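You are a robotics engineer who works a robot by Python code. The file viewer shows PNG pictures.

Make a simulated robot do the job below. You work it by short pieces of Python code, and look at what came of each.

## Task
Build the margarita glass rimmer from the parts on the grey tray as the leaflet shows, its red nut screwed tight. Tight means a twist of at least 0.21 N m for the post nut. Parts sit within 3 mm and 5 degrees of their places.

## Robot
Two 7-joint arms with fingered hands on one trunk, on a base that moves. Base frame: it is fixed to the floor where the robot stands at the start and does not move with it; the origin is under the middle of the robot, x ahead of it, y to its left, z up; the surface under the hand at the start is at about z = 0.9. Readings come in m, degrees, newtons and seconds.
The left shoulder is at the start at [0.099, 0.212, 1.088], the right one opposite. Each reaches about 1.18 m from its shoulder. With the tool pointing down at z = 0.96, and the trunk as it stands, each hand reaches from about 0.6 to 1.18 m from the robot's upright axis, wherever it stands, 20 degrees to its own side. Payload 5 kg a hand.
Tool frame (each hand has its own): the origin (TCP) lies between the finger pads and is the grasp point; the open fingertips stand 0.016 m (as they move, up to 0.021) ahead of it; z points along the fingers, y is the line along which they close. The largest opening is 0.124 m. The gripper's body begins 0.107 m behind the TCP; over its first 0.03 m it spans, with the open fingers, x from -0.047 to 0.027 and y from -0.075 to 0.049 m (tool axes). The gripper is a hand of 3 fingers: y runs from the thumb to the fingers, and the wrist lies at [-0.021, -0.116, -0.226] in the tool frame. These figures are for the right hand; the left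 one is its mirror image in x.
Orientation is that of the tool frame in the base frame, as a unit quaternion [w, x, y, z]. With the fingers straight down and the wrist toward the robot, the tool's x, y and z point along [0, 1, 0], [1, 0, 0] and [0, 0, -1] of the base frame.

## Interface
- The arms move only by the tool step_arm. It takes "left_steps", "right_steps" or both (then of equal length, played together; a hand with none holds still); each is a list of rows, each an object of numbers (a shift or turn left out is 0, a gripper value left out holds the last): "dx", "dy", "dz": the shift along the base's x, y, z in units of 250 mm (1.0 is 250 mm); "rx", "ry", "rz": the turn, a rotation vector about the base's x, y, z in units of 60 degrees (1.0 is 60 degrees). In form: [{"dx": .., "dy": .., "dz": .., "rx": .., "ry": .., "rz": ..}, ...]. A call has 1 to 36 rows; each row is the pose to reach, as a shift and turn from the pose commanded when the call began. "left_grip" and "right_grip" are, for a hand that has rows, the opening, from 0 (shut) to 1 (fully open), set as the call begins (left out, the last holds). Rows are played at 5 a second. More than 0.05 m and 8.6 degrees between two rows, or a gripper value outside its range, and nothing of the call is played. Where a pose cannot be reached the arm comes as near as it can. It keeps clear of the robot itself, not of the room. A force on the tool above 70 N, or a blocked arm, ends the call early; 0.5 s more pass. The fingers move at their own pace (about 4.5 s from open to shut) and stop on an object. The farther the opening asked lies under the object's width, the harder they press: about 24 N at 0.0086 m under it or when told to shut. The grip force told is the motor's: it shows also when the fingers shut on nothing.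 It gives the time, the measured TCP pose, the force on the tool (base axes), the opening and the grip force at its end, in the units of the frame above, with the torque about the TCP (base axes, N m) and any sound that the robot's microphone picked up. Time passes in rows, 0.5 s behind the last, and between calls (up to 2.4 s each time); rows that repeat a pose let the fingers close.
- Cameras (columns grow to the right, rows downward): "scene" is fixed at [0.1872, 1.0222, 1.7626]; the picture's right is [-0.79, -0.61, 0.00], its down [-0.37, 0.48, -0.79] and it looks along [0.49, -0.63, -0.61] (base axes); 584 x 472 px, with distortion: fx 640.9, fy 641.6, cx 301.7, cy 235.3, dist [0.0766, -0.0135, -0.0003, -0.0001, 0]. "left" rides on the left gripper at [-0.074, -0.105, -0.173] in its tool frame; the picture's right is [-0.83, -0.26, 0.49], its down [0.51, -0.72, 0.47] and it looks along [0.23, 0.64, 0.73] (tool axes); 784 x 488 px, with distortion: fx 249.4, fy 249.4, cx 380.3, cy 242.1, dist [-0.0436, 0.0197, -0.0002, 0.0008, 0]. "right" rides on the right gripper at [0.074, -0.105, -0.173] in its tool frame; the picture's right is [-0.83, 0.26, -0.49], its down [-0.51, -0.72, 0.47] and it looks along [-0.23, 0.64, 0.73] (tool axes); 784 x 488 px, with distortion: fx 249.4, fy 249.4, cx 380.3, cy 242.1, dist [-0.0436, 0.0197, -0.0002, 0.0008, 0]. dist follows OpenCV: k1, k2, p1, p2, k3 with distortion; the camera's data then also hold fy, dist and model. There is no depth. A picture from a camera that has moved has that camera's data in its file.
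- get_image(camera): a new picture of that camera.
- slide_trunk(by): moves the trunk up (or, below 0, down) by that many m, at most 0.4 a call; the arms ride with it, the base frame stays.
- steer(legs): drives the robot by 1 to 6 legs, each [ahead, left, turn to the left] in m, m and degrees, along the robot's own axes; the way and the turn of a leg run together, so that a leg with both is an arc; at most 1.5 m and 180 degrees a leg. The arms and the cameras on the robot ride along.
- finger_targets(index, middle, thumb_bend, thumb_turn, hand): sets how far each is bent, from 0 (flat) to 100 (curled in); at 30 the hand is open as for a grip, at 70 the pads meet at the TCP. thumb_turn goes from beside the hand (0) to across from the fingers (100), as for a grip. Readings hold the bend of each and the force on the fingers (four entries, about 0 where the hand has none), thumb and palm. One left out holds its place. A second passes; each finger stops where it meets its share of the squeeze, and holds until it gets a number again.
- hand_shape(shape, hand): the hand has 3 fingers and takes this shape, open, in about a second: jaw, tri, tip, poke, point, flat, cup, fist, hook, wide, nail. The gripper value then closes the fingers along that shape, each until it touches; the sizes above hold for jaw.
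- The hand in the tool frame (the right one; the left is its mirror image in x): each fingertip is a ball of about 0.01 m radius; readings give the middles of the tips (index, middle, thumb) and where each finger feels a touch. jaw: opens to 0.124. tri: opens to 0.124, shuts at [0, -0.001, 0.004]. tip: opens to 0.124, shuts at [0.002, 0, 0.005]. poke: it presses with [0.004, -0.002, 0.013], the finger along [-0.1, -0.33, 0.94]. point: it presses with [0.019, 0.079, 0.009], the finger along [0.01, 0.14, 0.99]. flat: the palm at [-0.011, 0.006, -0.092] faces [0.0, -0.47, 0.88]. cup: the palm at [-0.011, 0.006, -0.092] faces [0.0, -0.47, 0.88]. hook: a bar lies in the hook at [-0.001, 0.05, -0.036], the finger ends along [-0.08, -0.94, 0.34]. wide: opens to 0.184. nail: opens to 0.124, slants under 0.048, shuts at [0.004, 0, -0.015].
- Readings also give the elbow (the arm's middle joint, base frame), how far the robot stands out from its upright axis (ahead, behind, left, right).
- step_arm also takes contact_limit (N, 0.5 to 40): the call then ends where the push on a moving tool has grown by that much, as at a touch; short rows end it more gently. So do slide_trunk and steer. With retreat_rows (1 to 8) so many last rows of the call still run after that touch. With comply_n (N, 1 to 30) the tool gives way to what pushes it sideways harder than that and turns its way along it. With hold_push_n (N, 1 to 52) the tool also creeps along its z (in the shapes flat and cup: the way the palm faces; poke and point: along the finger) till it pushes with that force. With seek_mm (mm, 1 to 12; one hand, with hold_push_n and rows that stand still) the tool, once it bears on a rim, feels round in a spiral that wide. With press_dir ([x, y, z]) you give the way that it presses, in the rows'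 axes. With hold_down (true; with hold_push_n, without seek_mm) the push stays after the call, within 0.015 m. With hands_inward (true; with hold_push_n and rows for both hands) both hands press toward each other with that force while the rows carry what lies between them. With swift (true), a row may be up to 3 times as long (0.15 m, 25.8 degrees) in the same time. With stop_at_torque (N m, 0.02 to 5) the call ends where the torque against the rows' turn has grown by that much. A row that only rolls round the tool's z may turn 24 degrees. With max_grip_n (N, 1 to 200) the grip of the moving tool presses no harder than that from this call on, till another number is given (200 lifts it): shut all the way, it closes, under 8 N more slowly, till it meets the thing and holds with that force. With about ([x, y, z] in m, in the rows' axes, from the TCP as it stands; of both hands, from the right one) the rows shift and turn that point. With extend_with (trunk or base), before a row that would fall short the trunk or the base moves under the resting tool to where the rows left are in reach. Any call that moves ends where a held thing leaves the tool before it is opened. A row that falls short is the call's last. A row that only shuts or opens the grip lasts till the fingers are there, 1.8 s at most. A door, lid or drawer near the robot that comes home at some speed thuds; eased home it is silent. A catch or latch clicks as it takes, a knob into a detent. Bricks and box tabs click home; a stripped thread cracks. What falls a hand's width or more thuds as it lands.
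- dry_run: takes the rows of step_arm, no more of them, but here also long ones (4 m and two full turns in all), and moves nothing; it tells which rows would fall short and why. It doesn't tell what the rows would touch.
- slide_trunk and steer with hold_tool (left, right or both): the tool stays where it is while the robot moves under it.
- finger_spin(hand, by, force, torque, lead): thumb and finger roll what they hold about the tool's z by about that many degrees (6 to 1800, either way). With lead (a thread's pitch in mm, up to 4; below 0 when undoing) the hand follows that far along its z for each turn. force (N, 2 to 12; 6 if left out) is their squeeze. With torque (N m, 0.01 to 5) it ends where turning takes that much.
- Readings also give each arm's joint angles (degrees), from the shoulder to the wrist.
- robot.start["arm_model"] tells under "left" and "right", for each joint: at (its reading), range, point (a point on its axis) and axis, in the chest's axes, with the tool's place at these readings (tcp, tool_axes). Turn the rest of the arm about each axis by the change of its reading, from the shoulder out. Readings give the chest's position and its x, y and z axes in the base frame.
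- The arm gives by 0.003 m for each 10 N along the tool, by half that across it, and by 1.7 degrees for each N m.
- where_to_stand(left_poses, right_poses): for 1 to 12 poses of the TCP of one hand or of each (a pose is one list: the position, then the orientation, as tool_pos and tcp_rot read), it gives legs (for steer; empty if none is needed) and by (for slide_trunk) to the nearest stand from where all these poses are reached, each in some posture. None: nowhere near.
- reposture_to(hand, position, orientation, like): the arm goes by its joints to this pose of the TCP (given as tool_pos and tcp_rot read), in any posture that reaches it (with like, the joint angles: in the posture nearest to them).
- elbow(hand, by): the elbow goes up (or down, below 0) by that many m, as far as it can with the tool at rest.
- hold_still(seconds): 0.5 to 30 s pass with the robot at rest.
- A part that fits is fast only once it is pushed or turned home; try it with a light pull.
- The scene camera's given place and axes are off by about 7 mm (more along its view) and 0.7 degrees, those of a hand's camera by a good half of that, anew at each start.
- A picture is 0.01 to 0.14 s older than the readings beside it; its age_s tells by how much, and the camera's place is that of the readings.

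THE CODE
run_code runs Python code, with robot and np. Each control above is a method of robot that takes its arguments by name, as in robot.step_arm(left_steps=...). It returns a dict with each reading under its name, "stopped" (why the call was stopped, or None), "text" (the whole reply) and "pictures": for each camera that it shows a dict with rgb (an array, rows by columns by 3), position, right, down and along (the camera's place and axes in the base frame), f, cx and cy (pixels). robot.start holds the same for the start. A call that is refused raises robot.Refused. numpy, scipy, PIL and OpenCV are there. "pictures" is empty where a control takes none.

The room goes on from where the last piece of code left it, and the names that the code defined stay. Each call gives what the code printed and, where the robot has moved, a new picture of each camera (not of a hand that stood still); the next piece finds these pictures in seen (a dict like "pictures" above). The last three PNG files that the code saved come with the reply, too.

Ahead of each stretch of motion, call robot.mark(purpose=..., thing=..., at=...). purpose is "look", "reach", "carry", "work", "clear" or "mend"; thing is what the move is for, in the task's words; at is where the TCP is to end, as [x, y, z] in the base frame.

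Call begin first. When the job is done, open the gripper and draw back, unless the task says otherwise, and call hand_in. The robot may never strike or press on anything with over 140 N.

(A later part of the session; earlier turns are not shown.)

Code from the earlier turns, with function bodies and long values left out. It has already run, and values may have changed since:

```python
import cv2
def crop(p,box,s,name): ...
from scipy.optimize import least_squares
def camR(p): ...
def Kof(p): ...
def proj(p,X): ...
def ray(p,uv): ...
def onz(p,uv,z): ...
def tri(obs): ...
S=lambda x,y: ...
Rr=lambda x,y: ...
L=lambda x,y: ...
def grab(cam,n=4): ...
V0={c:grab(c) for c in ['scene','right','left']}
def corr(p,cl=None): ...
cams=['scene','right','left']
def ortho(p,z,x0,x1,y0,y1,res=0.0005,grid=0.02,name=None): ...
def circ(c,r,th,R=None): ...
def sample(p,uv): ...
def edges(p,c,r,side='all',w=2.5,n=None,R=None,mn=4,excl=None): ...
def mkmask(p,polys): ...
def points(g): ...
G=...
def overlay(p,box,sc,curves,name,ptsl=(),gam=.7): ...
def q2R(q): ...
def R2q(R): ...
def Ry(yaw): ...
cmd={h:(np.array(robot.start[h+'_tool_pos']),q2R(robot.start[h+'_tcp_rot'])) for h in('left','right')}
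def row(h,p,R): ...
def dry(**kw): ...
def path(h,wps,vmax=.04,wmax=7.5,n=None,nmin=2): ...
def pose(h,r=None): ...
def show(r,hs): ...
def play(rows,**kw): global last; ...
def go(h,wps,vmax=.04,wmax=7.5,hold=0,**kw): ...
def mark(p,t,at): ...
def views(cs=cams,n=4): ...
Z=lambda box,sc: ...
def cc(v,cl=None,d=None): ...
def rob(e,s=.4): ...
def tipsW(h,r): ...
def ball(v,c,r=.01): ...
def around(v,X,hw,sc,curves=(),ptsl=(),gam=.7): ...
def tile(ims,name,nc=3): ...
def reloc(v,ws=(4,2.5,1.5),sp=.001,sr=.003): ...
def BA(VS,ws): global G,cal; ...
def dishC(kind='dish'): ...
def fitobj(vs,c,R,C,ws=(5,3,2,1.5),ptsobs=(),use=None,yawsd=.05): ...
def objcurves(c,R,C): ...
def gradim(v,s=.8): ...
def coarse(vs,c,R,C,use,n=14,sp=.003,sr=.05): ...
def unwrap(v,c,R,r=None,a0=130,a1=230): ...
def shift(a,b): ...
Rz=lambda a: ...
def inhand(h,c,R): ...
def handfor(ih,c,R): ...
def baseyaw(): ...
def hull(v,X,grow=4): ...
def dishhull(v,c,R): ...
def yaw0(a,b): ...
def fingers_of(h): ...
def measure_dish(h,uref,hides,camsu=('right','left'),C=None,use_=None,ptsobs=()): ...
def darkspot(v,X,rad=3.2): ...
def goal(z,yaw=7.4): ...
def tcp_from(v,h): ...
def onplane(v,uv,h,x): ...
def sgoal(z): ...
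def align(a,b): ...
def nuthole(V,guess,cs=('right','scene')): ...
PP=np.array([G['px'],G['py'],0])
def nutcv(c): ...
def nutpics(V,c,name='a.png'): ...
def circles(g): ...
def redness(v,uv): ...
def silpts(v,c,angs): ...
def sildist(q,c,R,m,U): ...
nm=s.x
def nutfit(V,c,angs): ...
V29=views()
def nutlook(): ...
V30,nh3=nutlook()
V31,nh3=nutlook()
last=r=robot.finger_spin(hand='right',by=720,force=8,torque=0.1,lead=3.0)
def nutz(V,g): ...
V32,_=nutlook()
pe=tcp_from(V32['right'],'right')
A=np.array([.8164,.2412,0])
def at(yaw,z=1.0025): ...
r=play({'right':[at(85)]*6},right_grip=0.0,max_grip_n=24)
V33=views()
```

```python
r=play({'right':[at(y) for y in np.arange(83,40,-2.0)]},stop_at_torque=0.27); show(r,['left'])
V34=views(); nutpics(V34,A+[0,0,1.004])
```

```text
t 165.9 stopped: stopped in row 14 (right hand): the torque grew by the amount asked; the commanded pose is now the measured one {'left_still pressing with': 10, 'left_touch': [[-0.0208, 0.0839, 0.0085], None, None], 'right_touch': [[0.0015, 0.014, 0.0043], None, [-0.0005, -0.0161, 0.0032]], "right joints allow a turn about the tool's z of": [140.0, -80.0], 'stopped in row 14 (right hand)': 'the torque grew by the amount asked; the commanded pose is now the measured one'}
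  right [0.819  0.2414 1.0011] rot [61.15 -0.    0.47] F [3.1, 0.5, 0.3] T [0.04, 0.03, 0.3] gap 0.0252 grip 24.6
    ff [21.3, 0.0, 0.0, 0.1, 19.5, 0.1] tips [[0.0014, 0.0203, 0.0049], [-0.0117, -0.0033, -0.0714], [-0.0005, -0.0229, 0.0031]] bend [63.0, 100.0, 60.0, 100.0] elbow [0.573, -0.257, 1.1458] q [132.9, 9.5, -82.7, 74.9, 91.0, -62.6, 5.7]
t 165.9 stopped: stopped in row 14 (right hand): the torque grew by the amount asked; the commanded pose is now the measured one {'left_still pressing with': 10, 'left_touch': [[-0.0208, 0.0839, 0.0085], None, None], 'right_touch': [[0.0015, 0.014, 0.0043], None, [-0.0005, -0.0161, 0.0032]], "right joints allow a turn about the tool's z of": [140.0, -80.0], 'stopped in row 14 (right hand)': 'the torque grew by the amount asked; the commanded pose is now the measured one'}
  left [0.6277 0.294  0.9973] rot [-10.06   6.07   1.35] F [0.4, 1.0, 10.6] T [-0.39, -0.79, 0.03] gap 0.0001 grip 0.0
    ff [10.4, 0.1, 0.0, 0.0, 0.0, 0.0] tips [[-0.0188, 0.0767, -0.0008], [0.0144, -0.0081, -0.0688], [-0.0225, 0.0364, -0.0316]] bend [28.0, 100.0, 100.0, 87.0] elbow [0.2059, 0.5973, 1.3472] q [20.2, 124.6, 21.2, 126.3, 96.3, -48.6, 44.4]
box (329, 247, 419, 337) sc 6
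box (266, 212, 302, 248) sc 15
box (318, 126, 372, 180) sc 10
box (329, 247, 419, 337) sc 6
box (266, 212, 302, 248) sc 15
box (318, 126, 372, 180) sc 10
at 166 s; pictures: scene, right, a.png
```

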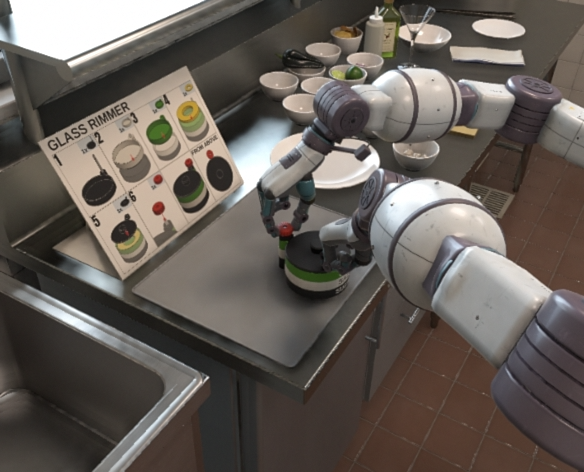

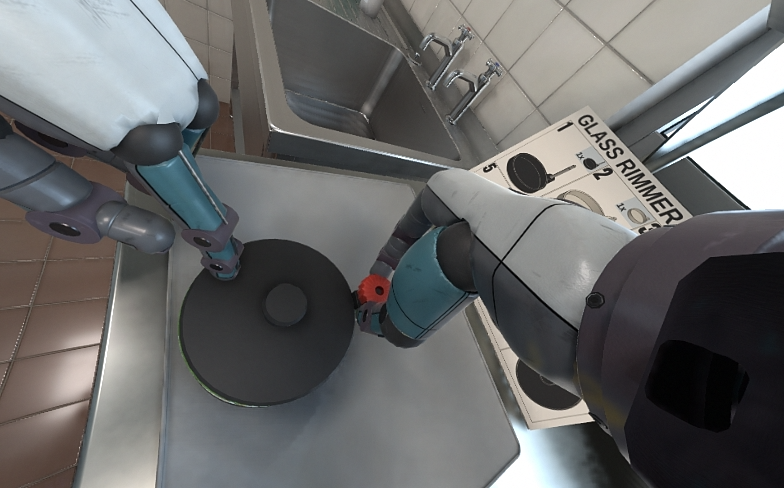

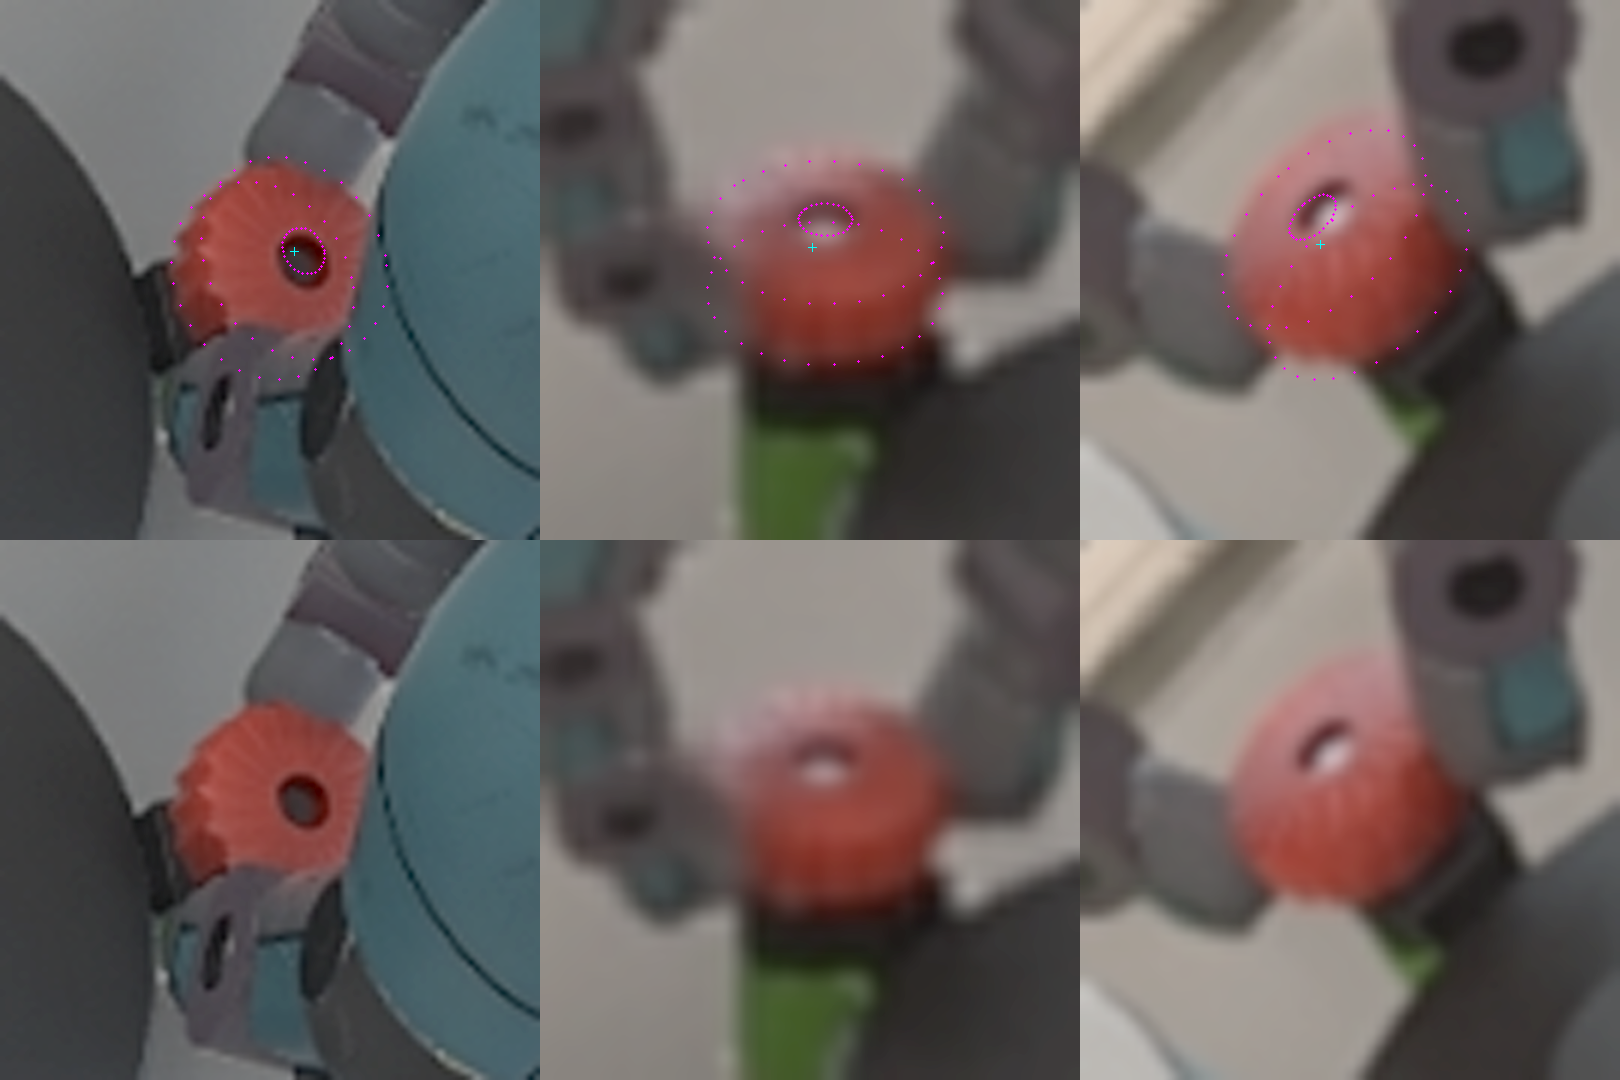

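```python
print([l for l in last['text'].split('\n') if 'sound' in l or 'heard' in l or 'crack' in l])
pR=np.array([.88,.08,1.06])
mark('clear','red nut',pR)
r=play({'right':[cmd['right']]},right_grip=.38)
p0,R_=cmd['right']; cmd['left']=pose('left'); q0,RL=cmd['left']
a=path('right',[(p0+[0,0,.045],R_),(pR,R_)],n=12); b=path('left',[(q0+[0,0,.035],RL),(np.array([.59,.37,1.07]),RL)],n=12)
r=play({'right':a,'left':b},right_grip=1.0)
V35=views(n=6)
tile([around(cc(V35[k]),[.76,.235,.96],hw,s_) for k,hw,s_ in(('right',110,4),('scene',55,8),('left',73,6))]+[around(cc(V35['right']),A+[0,0,.97],44,10)],'a.png',2)
```

```text
[]
t 167.5 stopped: None {'left_mean force': [0.31, -0.33, 9.79], 'left_still pressing with': 10, 'left_touch': [[-0.0224, 0.0847, 0.0067], None, None], 'right_mean force': [0.64, 0.2, -0.38], "right joints allow a turn about the tool's z of": [140.0, -80.0]}
  right [0.8167 0.2414 1.0028] rot [60.71 -0.01  0.47] F [-0.1, 0.3, 0.2] T [0.0, -0.02, 0.0] gap 0.0482 grip 0.1
    ff [0.0, 0.0, 0.1, 0.2, 0.1, 0.1] tips [[0.0014, 0.0336, 0.0053], [-0.0123, -0.0038, -0.0572], [-0.0003, -0.0337, 0.0041]] bend [54.0, 93.0, 55.0, 100.0] elbow [0.5724, -0.2562, 1.1466] q [133.0, 9.5, -82.8, 75.0, 90.8, -62.6, 6.4]
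t 171.0 stopped: None {"left joints allow a turn about the tool's z of": [190.0, -150.0], "right joints allow a turn about the tool's z of": [160.0, -70.0]}
  right [0.8782 0.078  1.0608] rot [60.71 -0.01  0.47] F [0.3, 0.0, 0.9] T [0.0, 0.01, -0.02] gap 0.1098 grip 0.0
    ff [0.1, 0.0, 0.0, 0.0, 0.0, 0.1] tips [[0.0001, 0.0699, 0.0028], [-0.0123, -0.0038, -0.0572], [0.0, -0.0718, 0.0025]] bend [31.0, 93.0, 34.0, 98.0] elbow [0.5547, -0.3456, 1.1588] q [133.3, 20.5, -77.1, 71.8, 97.3, -70.0, -8.4]
  left [0.5879 0.3701 1.0655] rot [-10.15   7.63   2.15] F [0.0, 0.5, 0.3] T [-0.02, 0.04, 0.01] gap 0.1192 grip 0.1
    ff [0.1, 0.1, 0.0, 0.0, 0.0, 0.0] tips [[-0.0186, 0.0774, 0.0004], [0.0144, -0.0081, -0.0688], [-0.0225, 0.0364, -0.0316]] bend [29.0, 100.0, 100.0, 87.0] elbow [0.1378, 0.6432, 1.295] q [35.0, 114.4, 17.0, 123.3, 103.9, -63.6, 30.4]
box (124, 85, 344, 305) sc 4
box (253, 199, 363, 309) sc 8
box (354, 87, 500, 233) sc 6
box (240, 151, 328, 239) sc 10
at 178 s; pictures: scene, right, left, a.png
```

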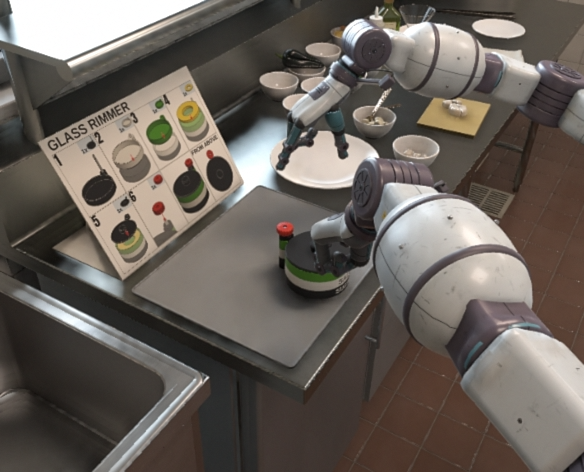

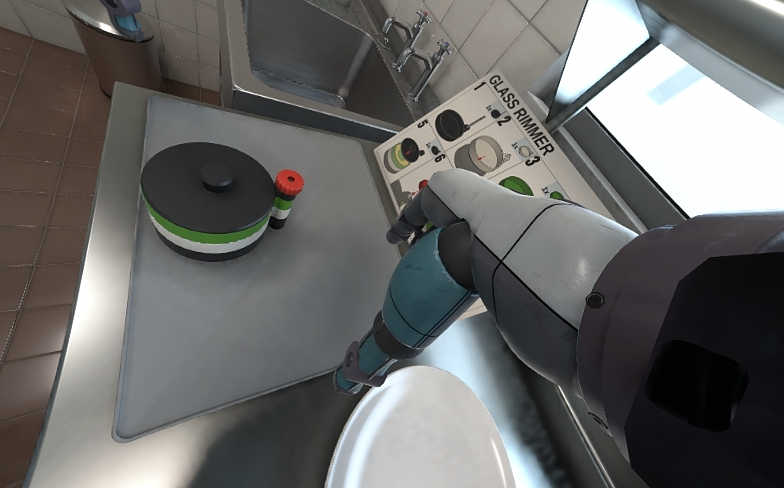

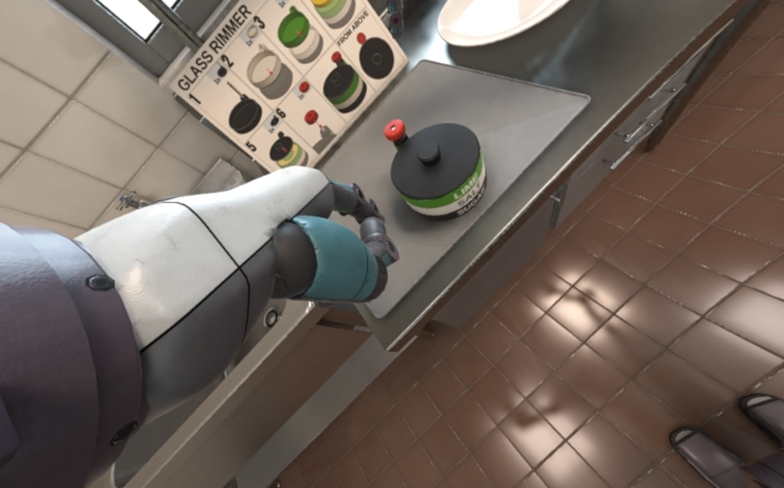

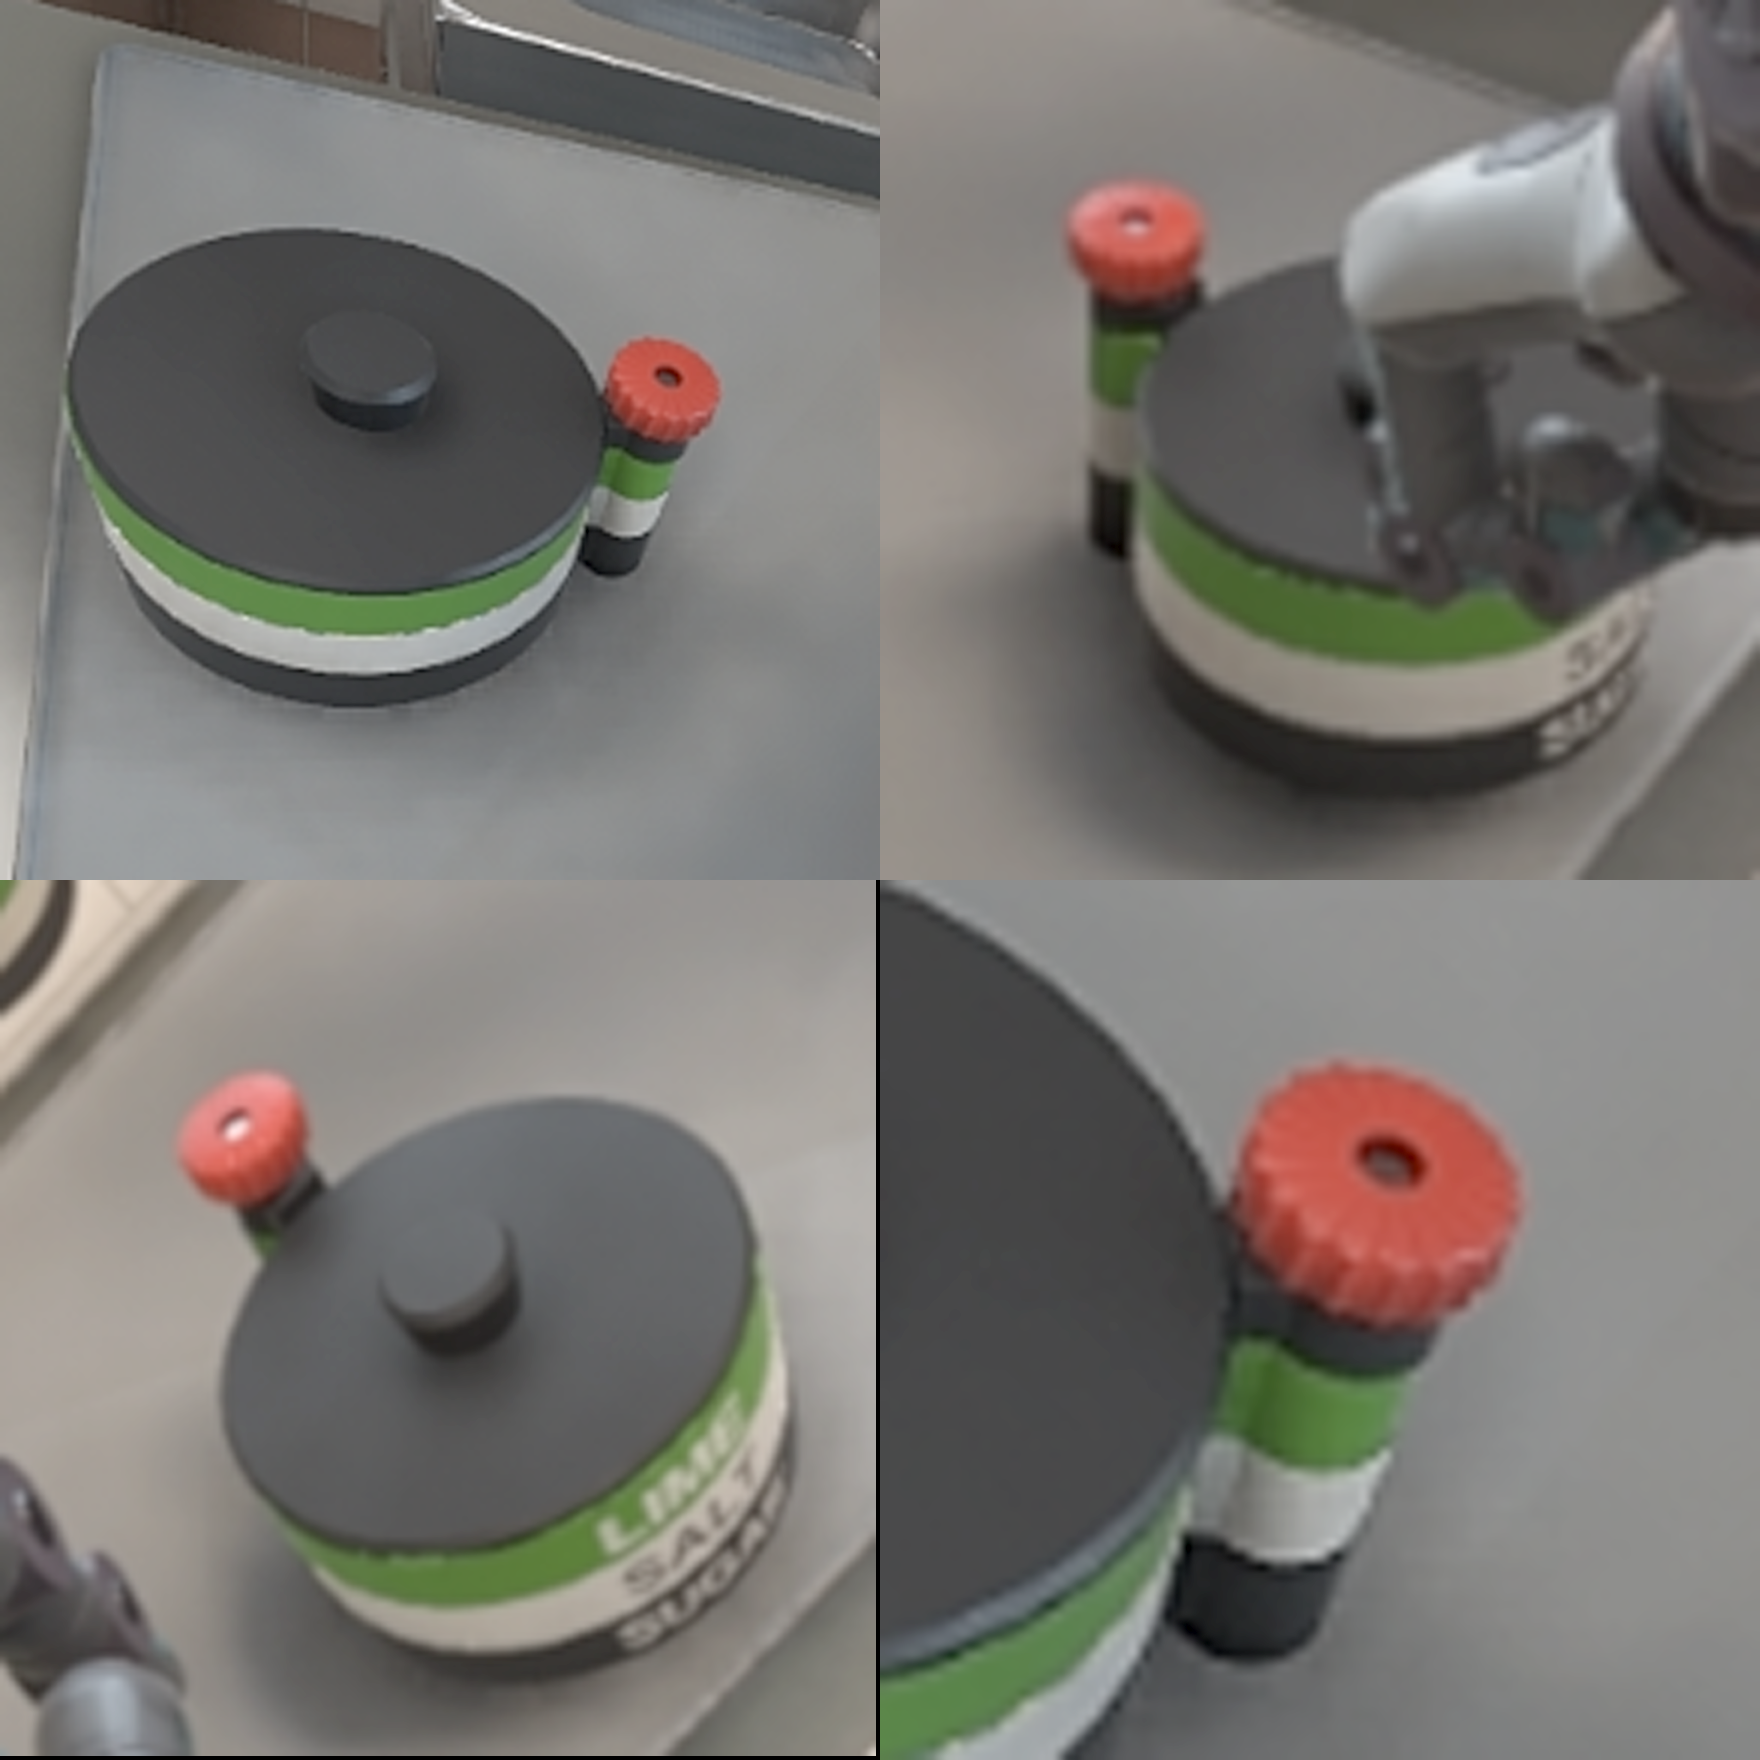

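```python
mkmask(V35['scene'],[[(308,215),(420,190),(420,275),(345,277),(318,277)]]); mkmask(V35['right'],[]); mkmask(V35['left'],[])
for k in('right','left'): V35[k].update(objs='LB',pts={}); reloc(V35[k],(2.5,1.5),.0007,.002)
Q=[cc(V35[k]) for k in cams]
for name,z,r_,sd in(('base',G['z0'],G['Ro'],'near'),('white',.931,G['Ro'],'near'),('green',.9531,G['Ro'],'near'),('lid low',.9755,G['Ro'],'near'),('lid top',.979,G['lR'],'far')):
    c=np.array([.74,.2325,z])
    for w in(2,1.5):
        E=[edges(q,c,r_,sd,w) for q in Q]
        c=least_squares(lambda x:np.concatenate([rob(((proj(q,circ(x,r_,e[0]))-e[1])*e[2]).sum(1)) for q,e in zip(Q,E) if len(e[0])]),c,x_scale=.001).x
    print(name,c)
g=A+[0,0,1.0035]; D=[(q,silpts(V35[k],g,np.arange(0,360,10))) for q,k in zip(Q,cams)]
print('nut top',least_squares(lambda x:np.concatenate([sildist(q,x,Rz(0),nm,U)-nm[3] for q,U in D]),g,x_scale=.001,loss='soft_l1',f_scale=.4).x,'seated would be',.9752+.012+G['nz']-G['ztray'])
tile([cv2.resize(V[ 'scene']['rgb'],None,fx=1.5,fy=1.5) for V in(V0,V35)],'a.png',2)
```

```text
reloc right [-0.0008 -0.0004  0.001   0.0002 -0.0002  0.0004] 13.3 236
reloc left [ 0.0003 -0.0003 -0.0005 -0.0015 -0.001  -0.0001] 12.9 192
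base [0.7402 0.2319 0.9091]
white [0.74   0.2328 0.931 ]
green [0.74   0.2332 0.9534]
lid low [0.7406 0.2332 0.9753]
lid top [0.7403 0.2332 0.9789]
nut top [0.8176 0.2403 1.0029] seated would be 1.0034820536718079
at 178 s; pictures: a.png
```

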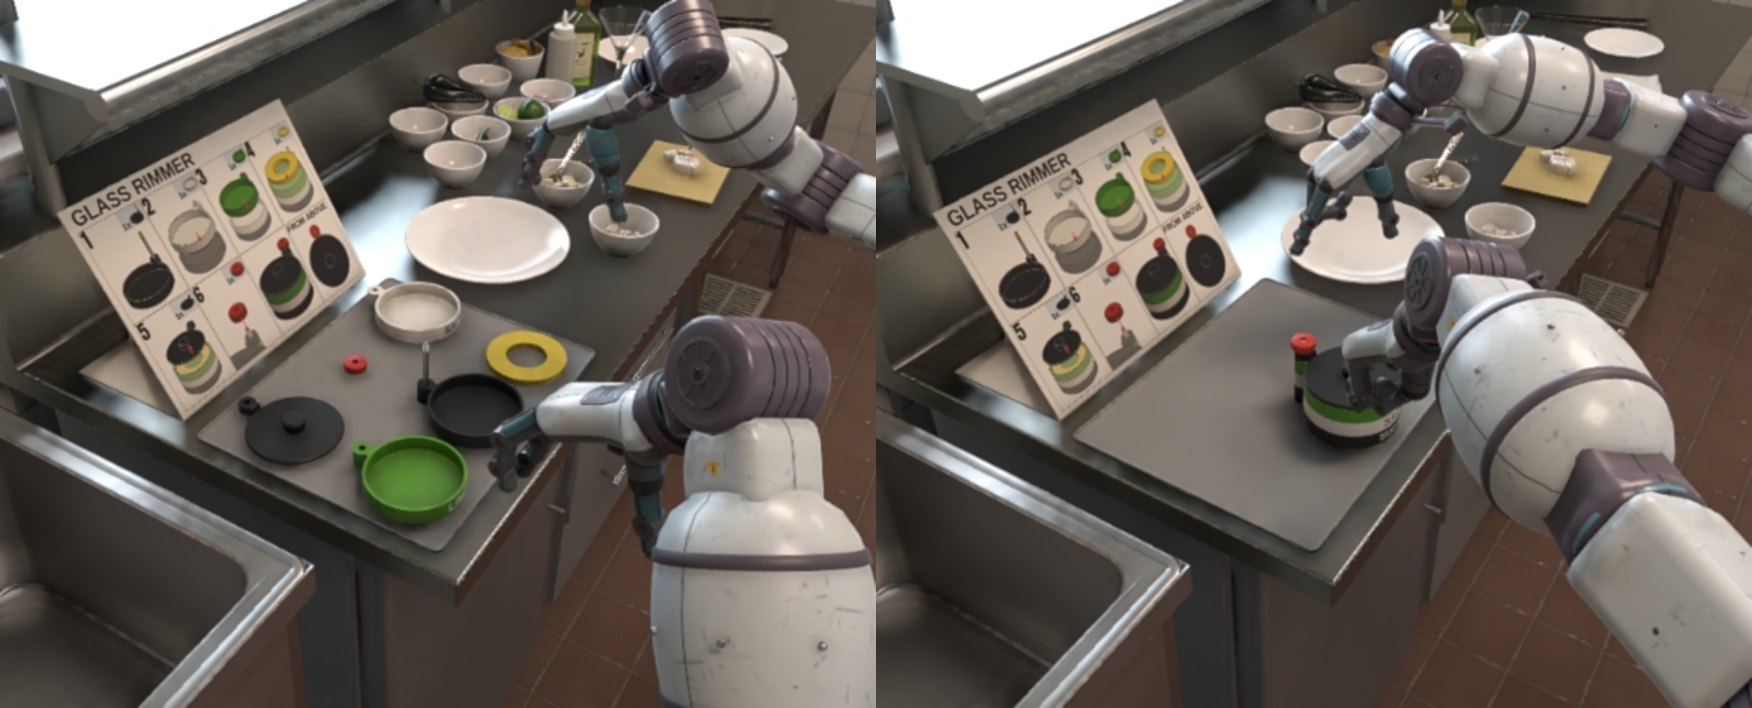

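```python
mark('clear','glass rimmer',cmd['left'][0])
last=robot.hand_shape(shape='jaw',hand='left'); show(last,['left','right'])
```

```text
t 179.2 stopped: None {}
  left [0.588  0.3701 1.0654] rot [-10.15   7.63   2.15] F [0.0, -0.6, -0.1] T [-0.02, 0.0, -0.02] gap 0.1126 grip 0.1
    ff [0.1, 0.0, 0.1, 0.0, 0.0, 0.0] tips [[-0.0075, 0.0719, 0.0035], [0.0144, 0.0666, 0.0044], [-0.0032, -0.0638, 0.004]] bend [31.0, 33.0, 33.0, 96.0] elbow [0.1378, 0.6432, 1.295] q [35.0, 114.4, 17.0, 123.3, 104.0, -63.6, 30.4]
  right [0.8783 0.0781 1.0605] rot [60.71 -0.01  0.47] F [-0.5, -0.7, 0.0] T [0.02, 0.01, 0.0] gap 0.1098 grip 0.1
    ff [0.0, 0.0, 0.0, 0.1, 0.0, 0.1] tips [[0.0001, 0.0699, 0.0028], [-0.0123, -0.0038, -0.0572], [0.0, -0.0718, 0.0025]] bend [31.0, 93.0, 34.0, 98.0] elbow [0.5547, -0.3456, 1.1588] q [133.3, 20.5, -77.1, 71.8, 97.3, -70.0, -8.4]
at 180 s; pictures: scene
```

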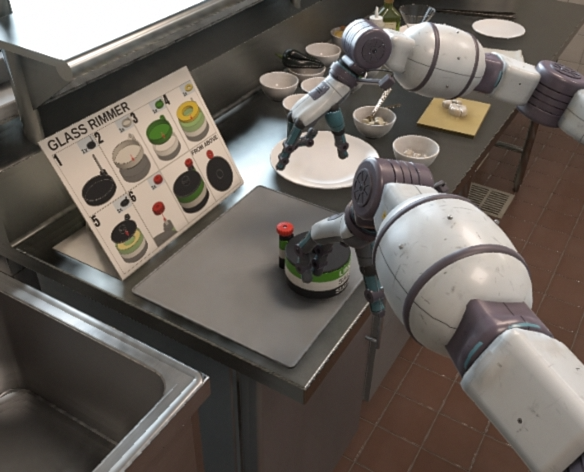

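Request:
hand_in()

```text
Handed in.
```

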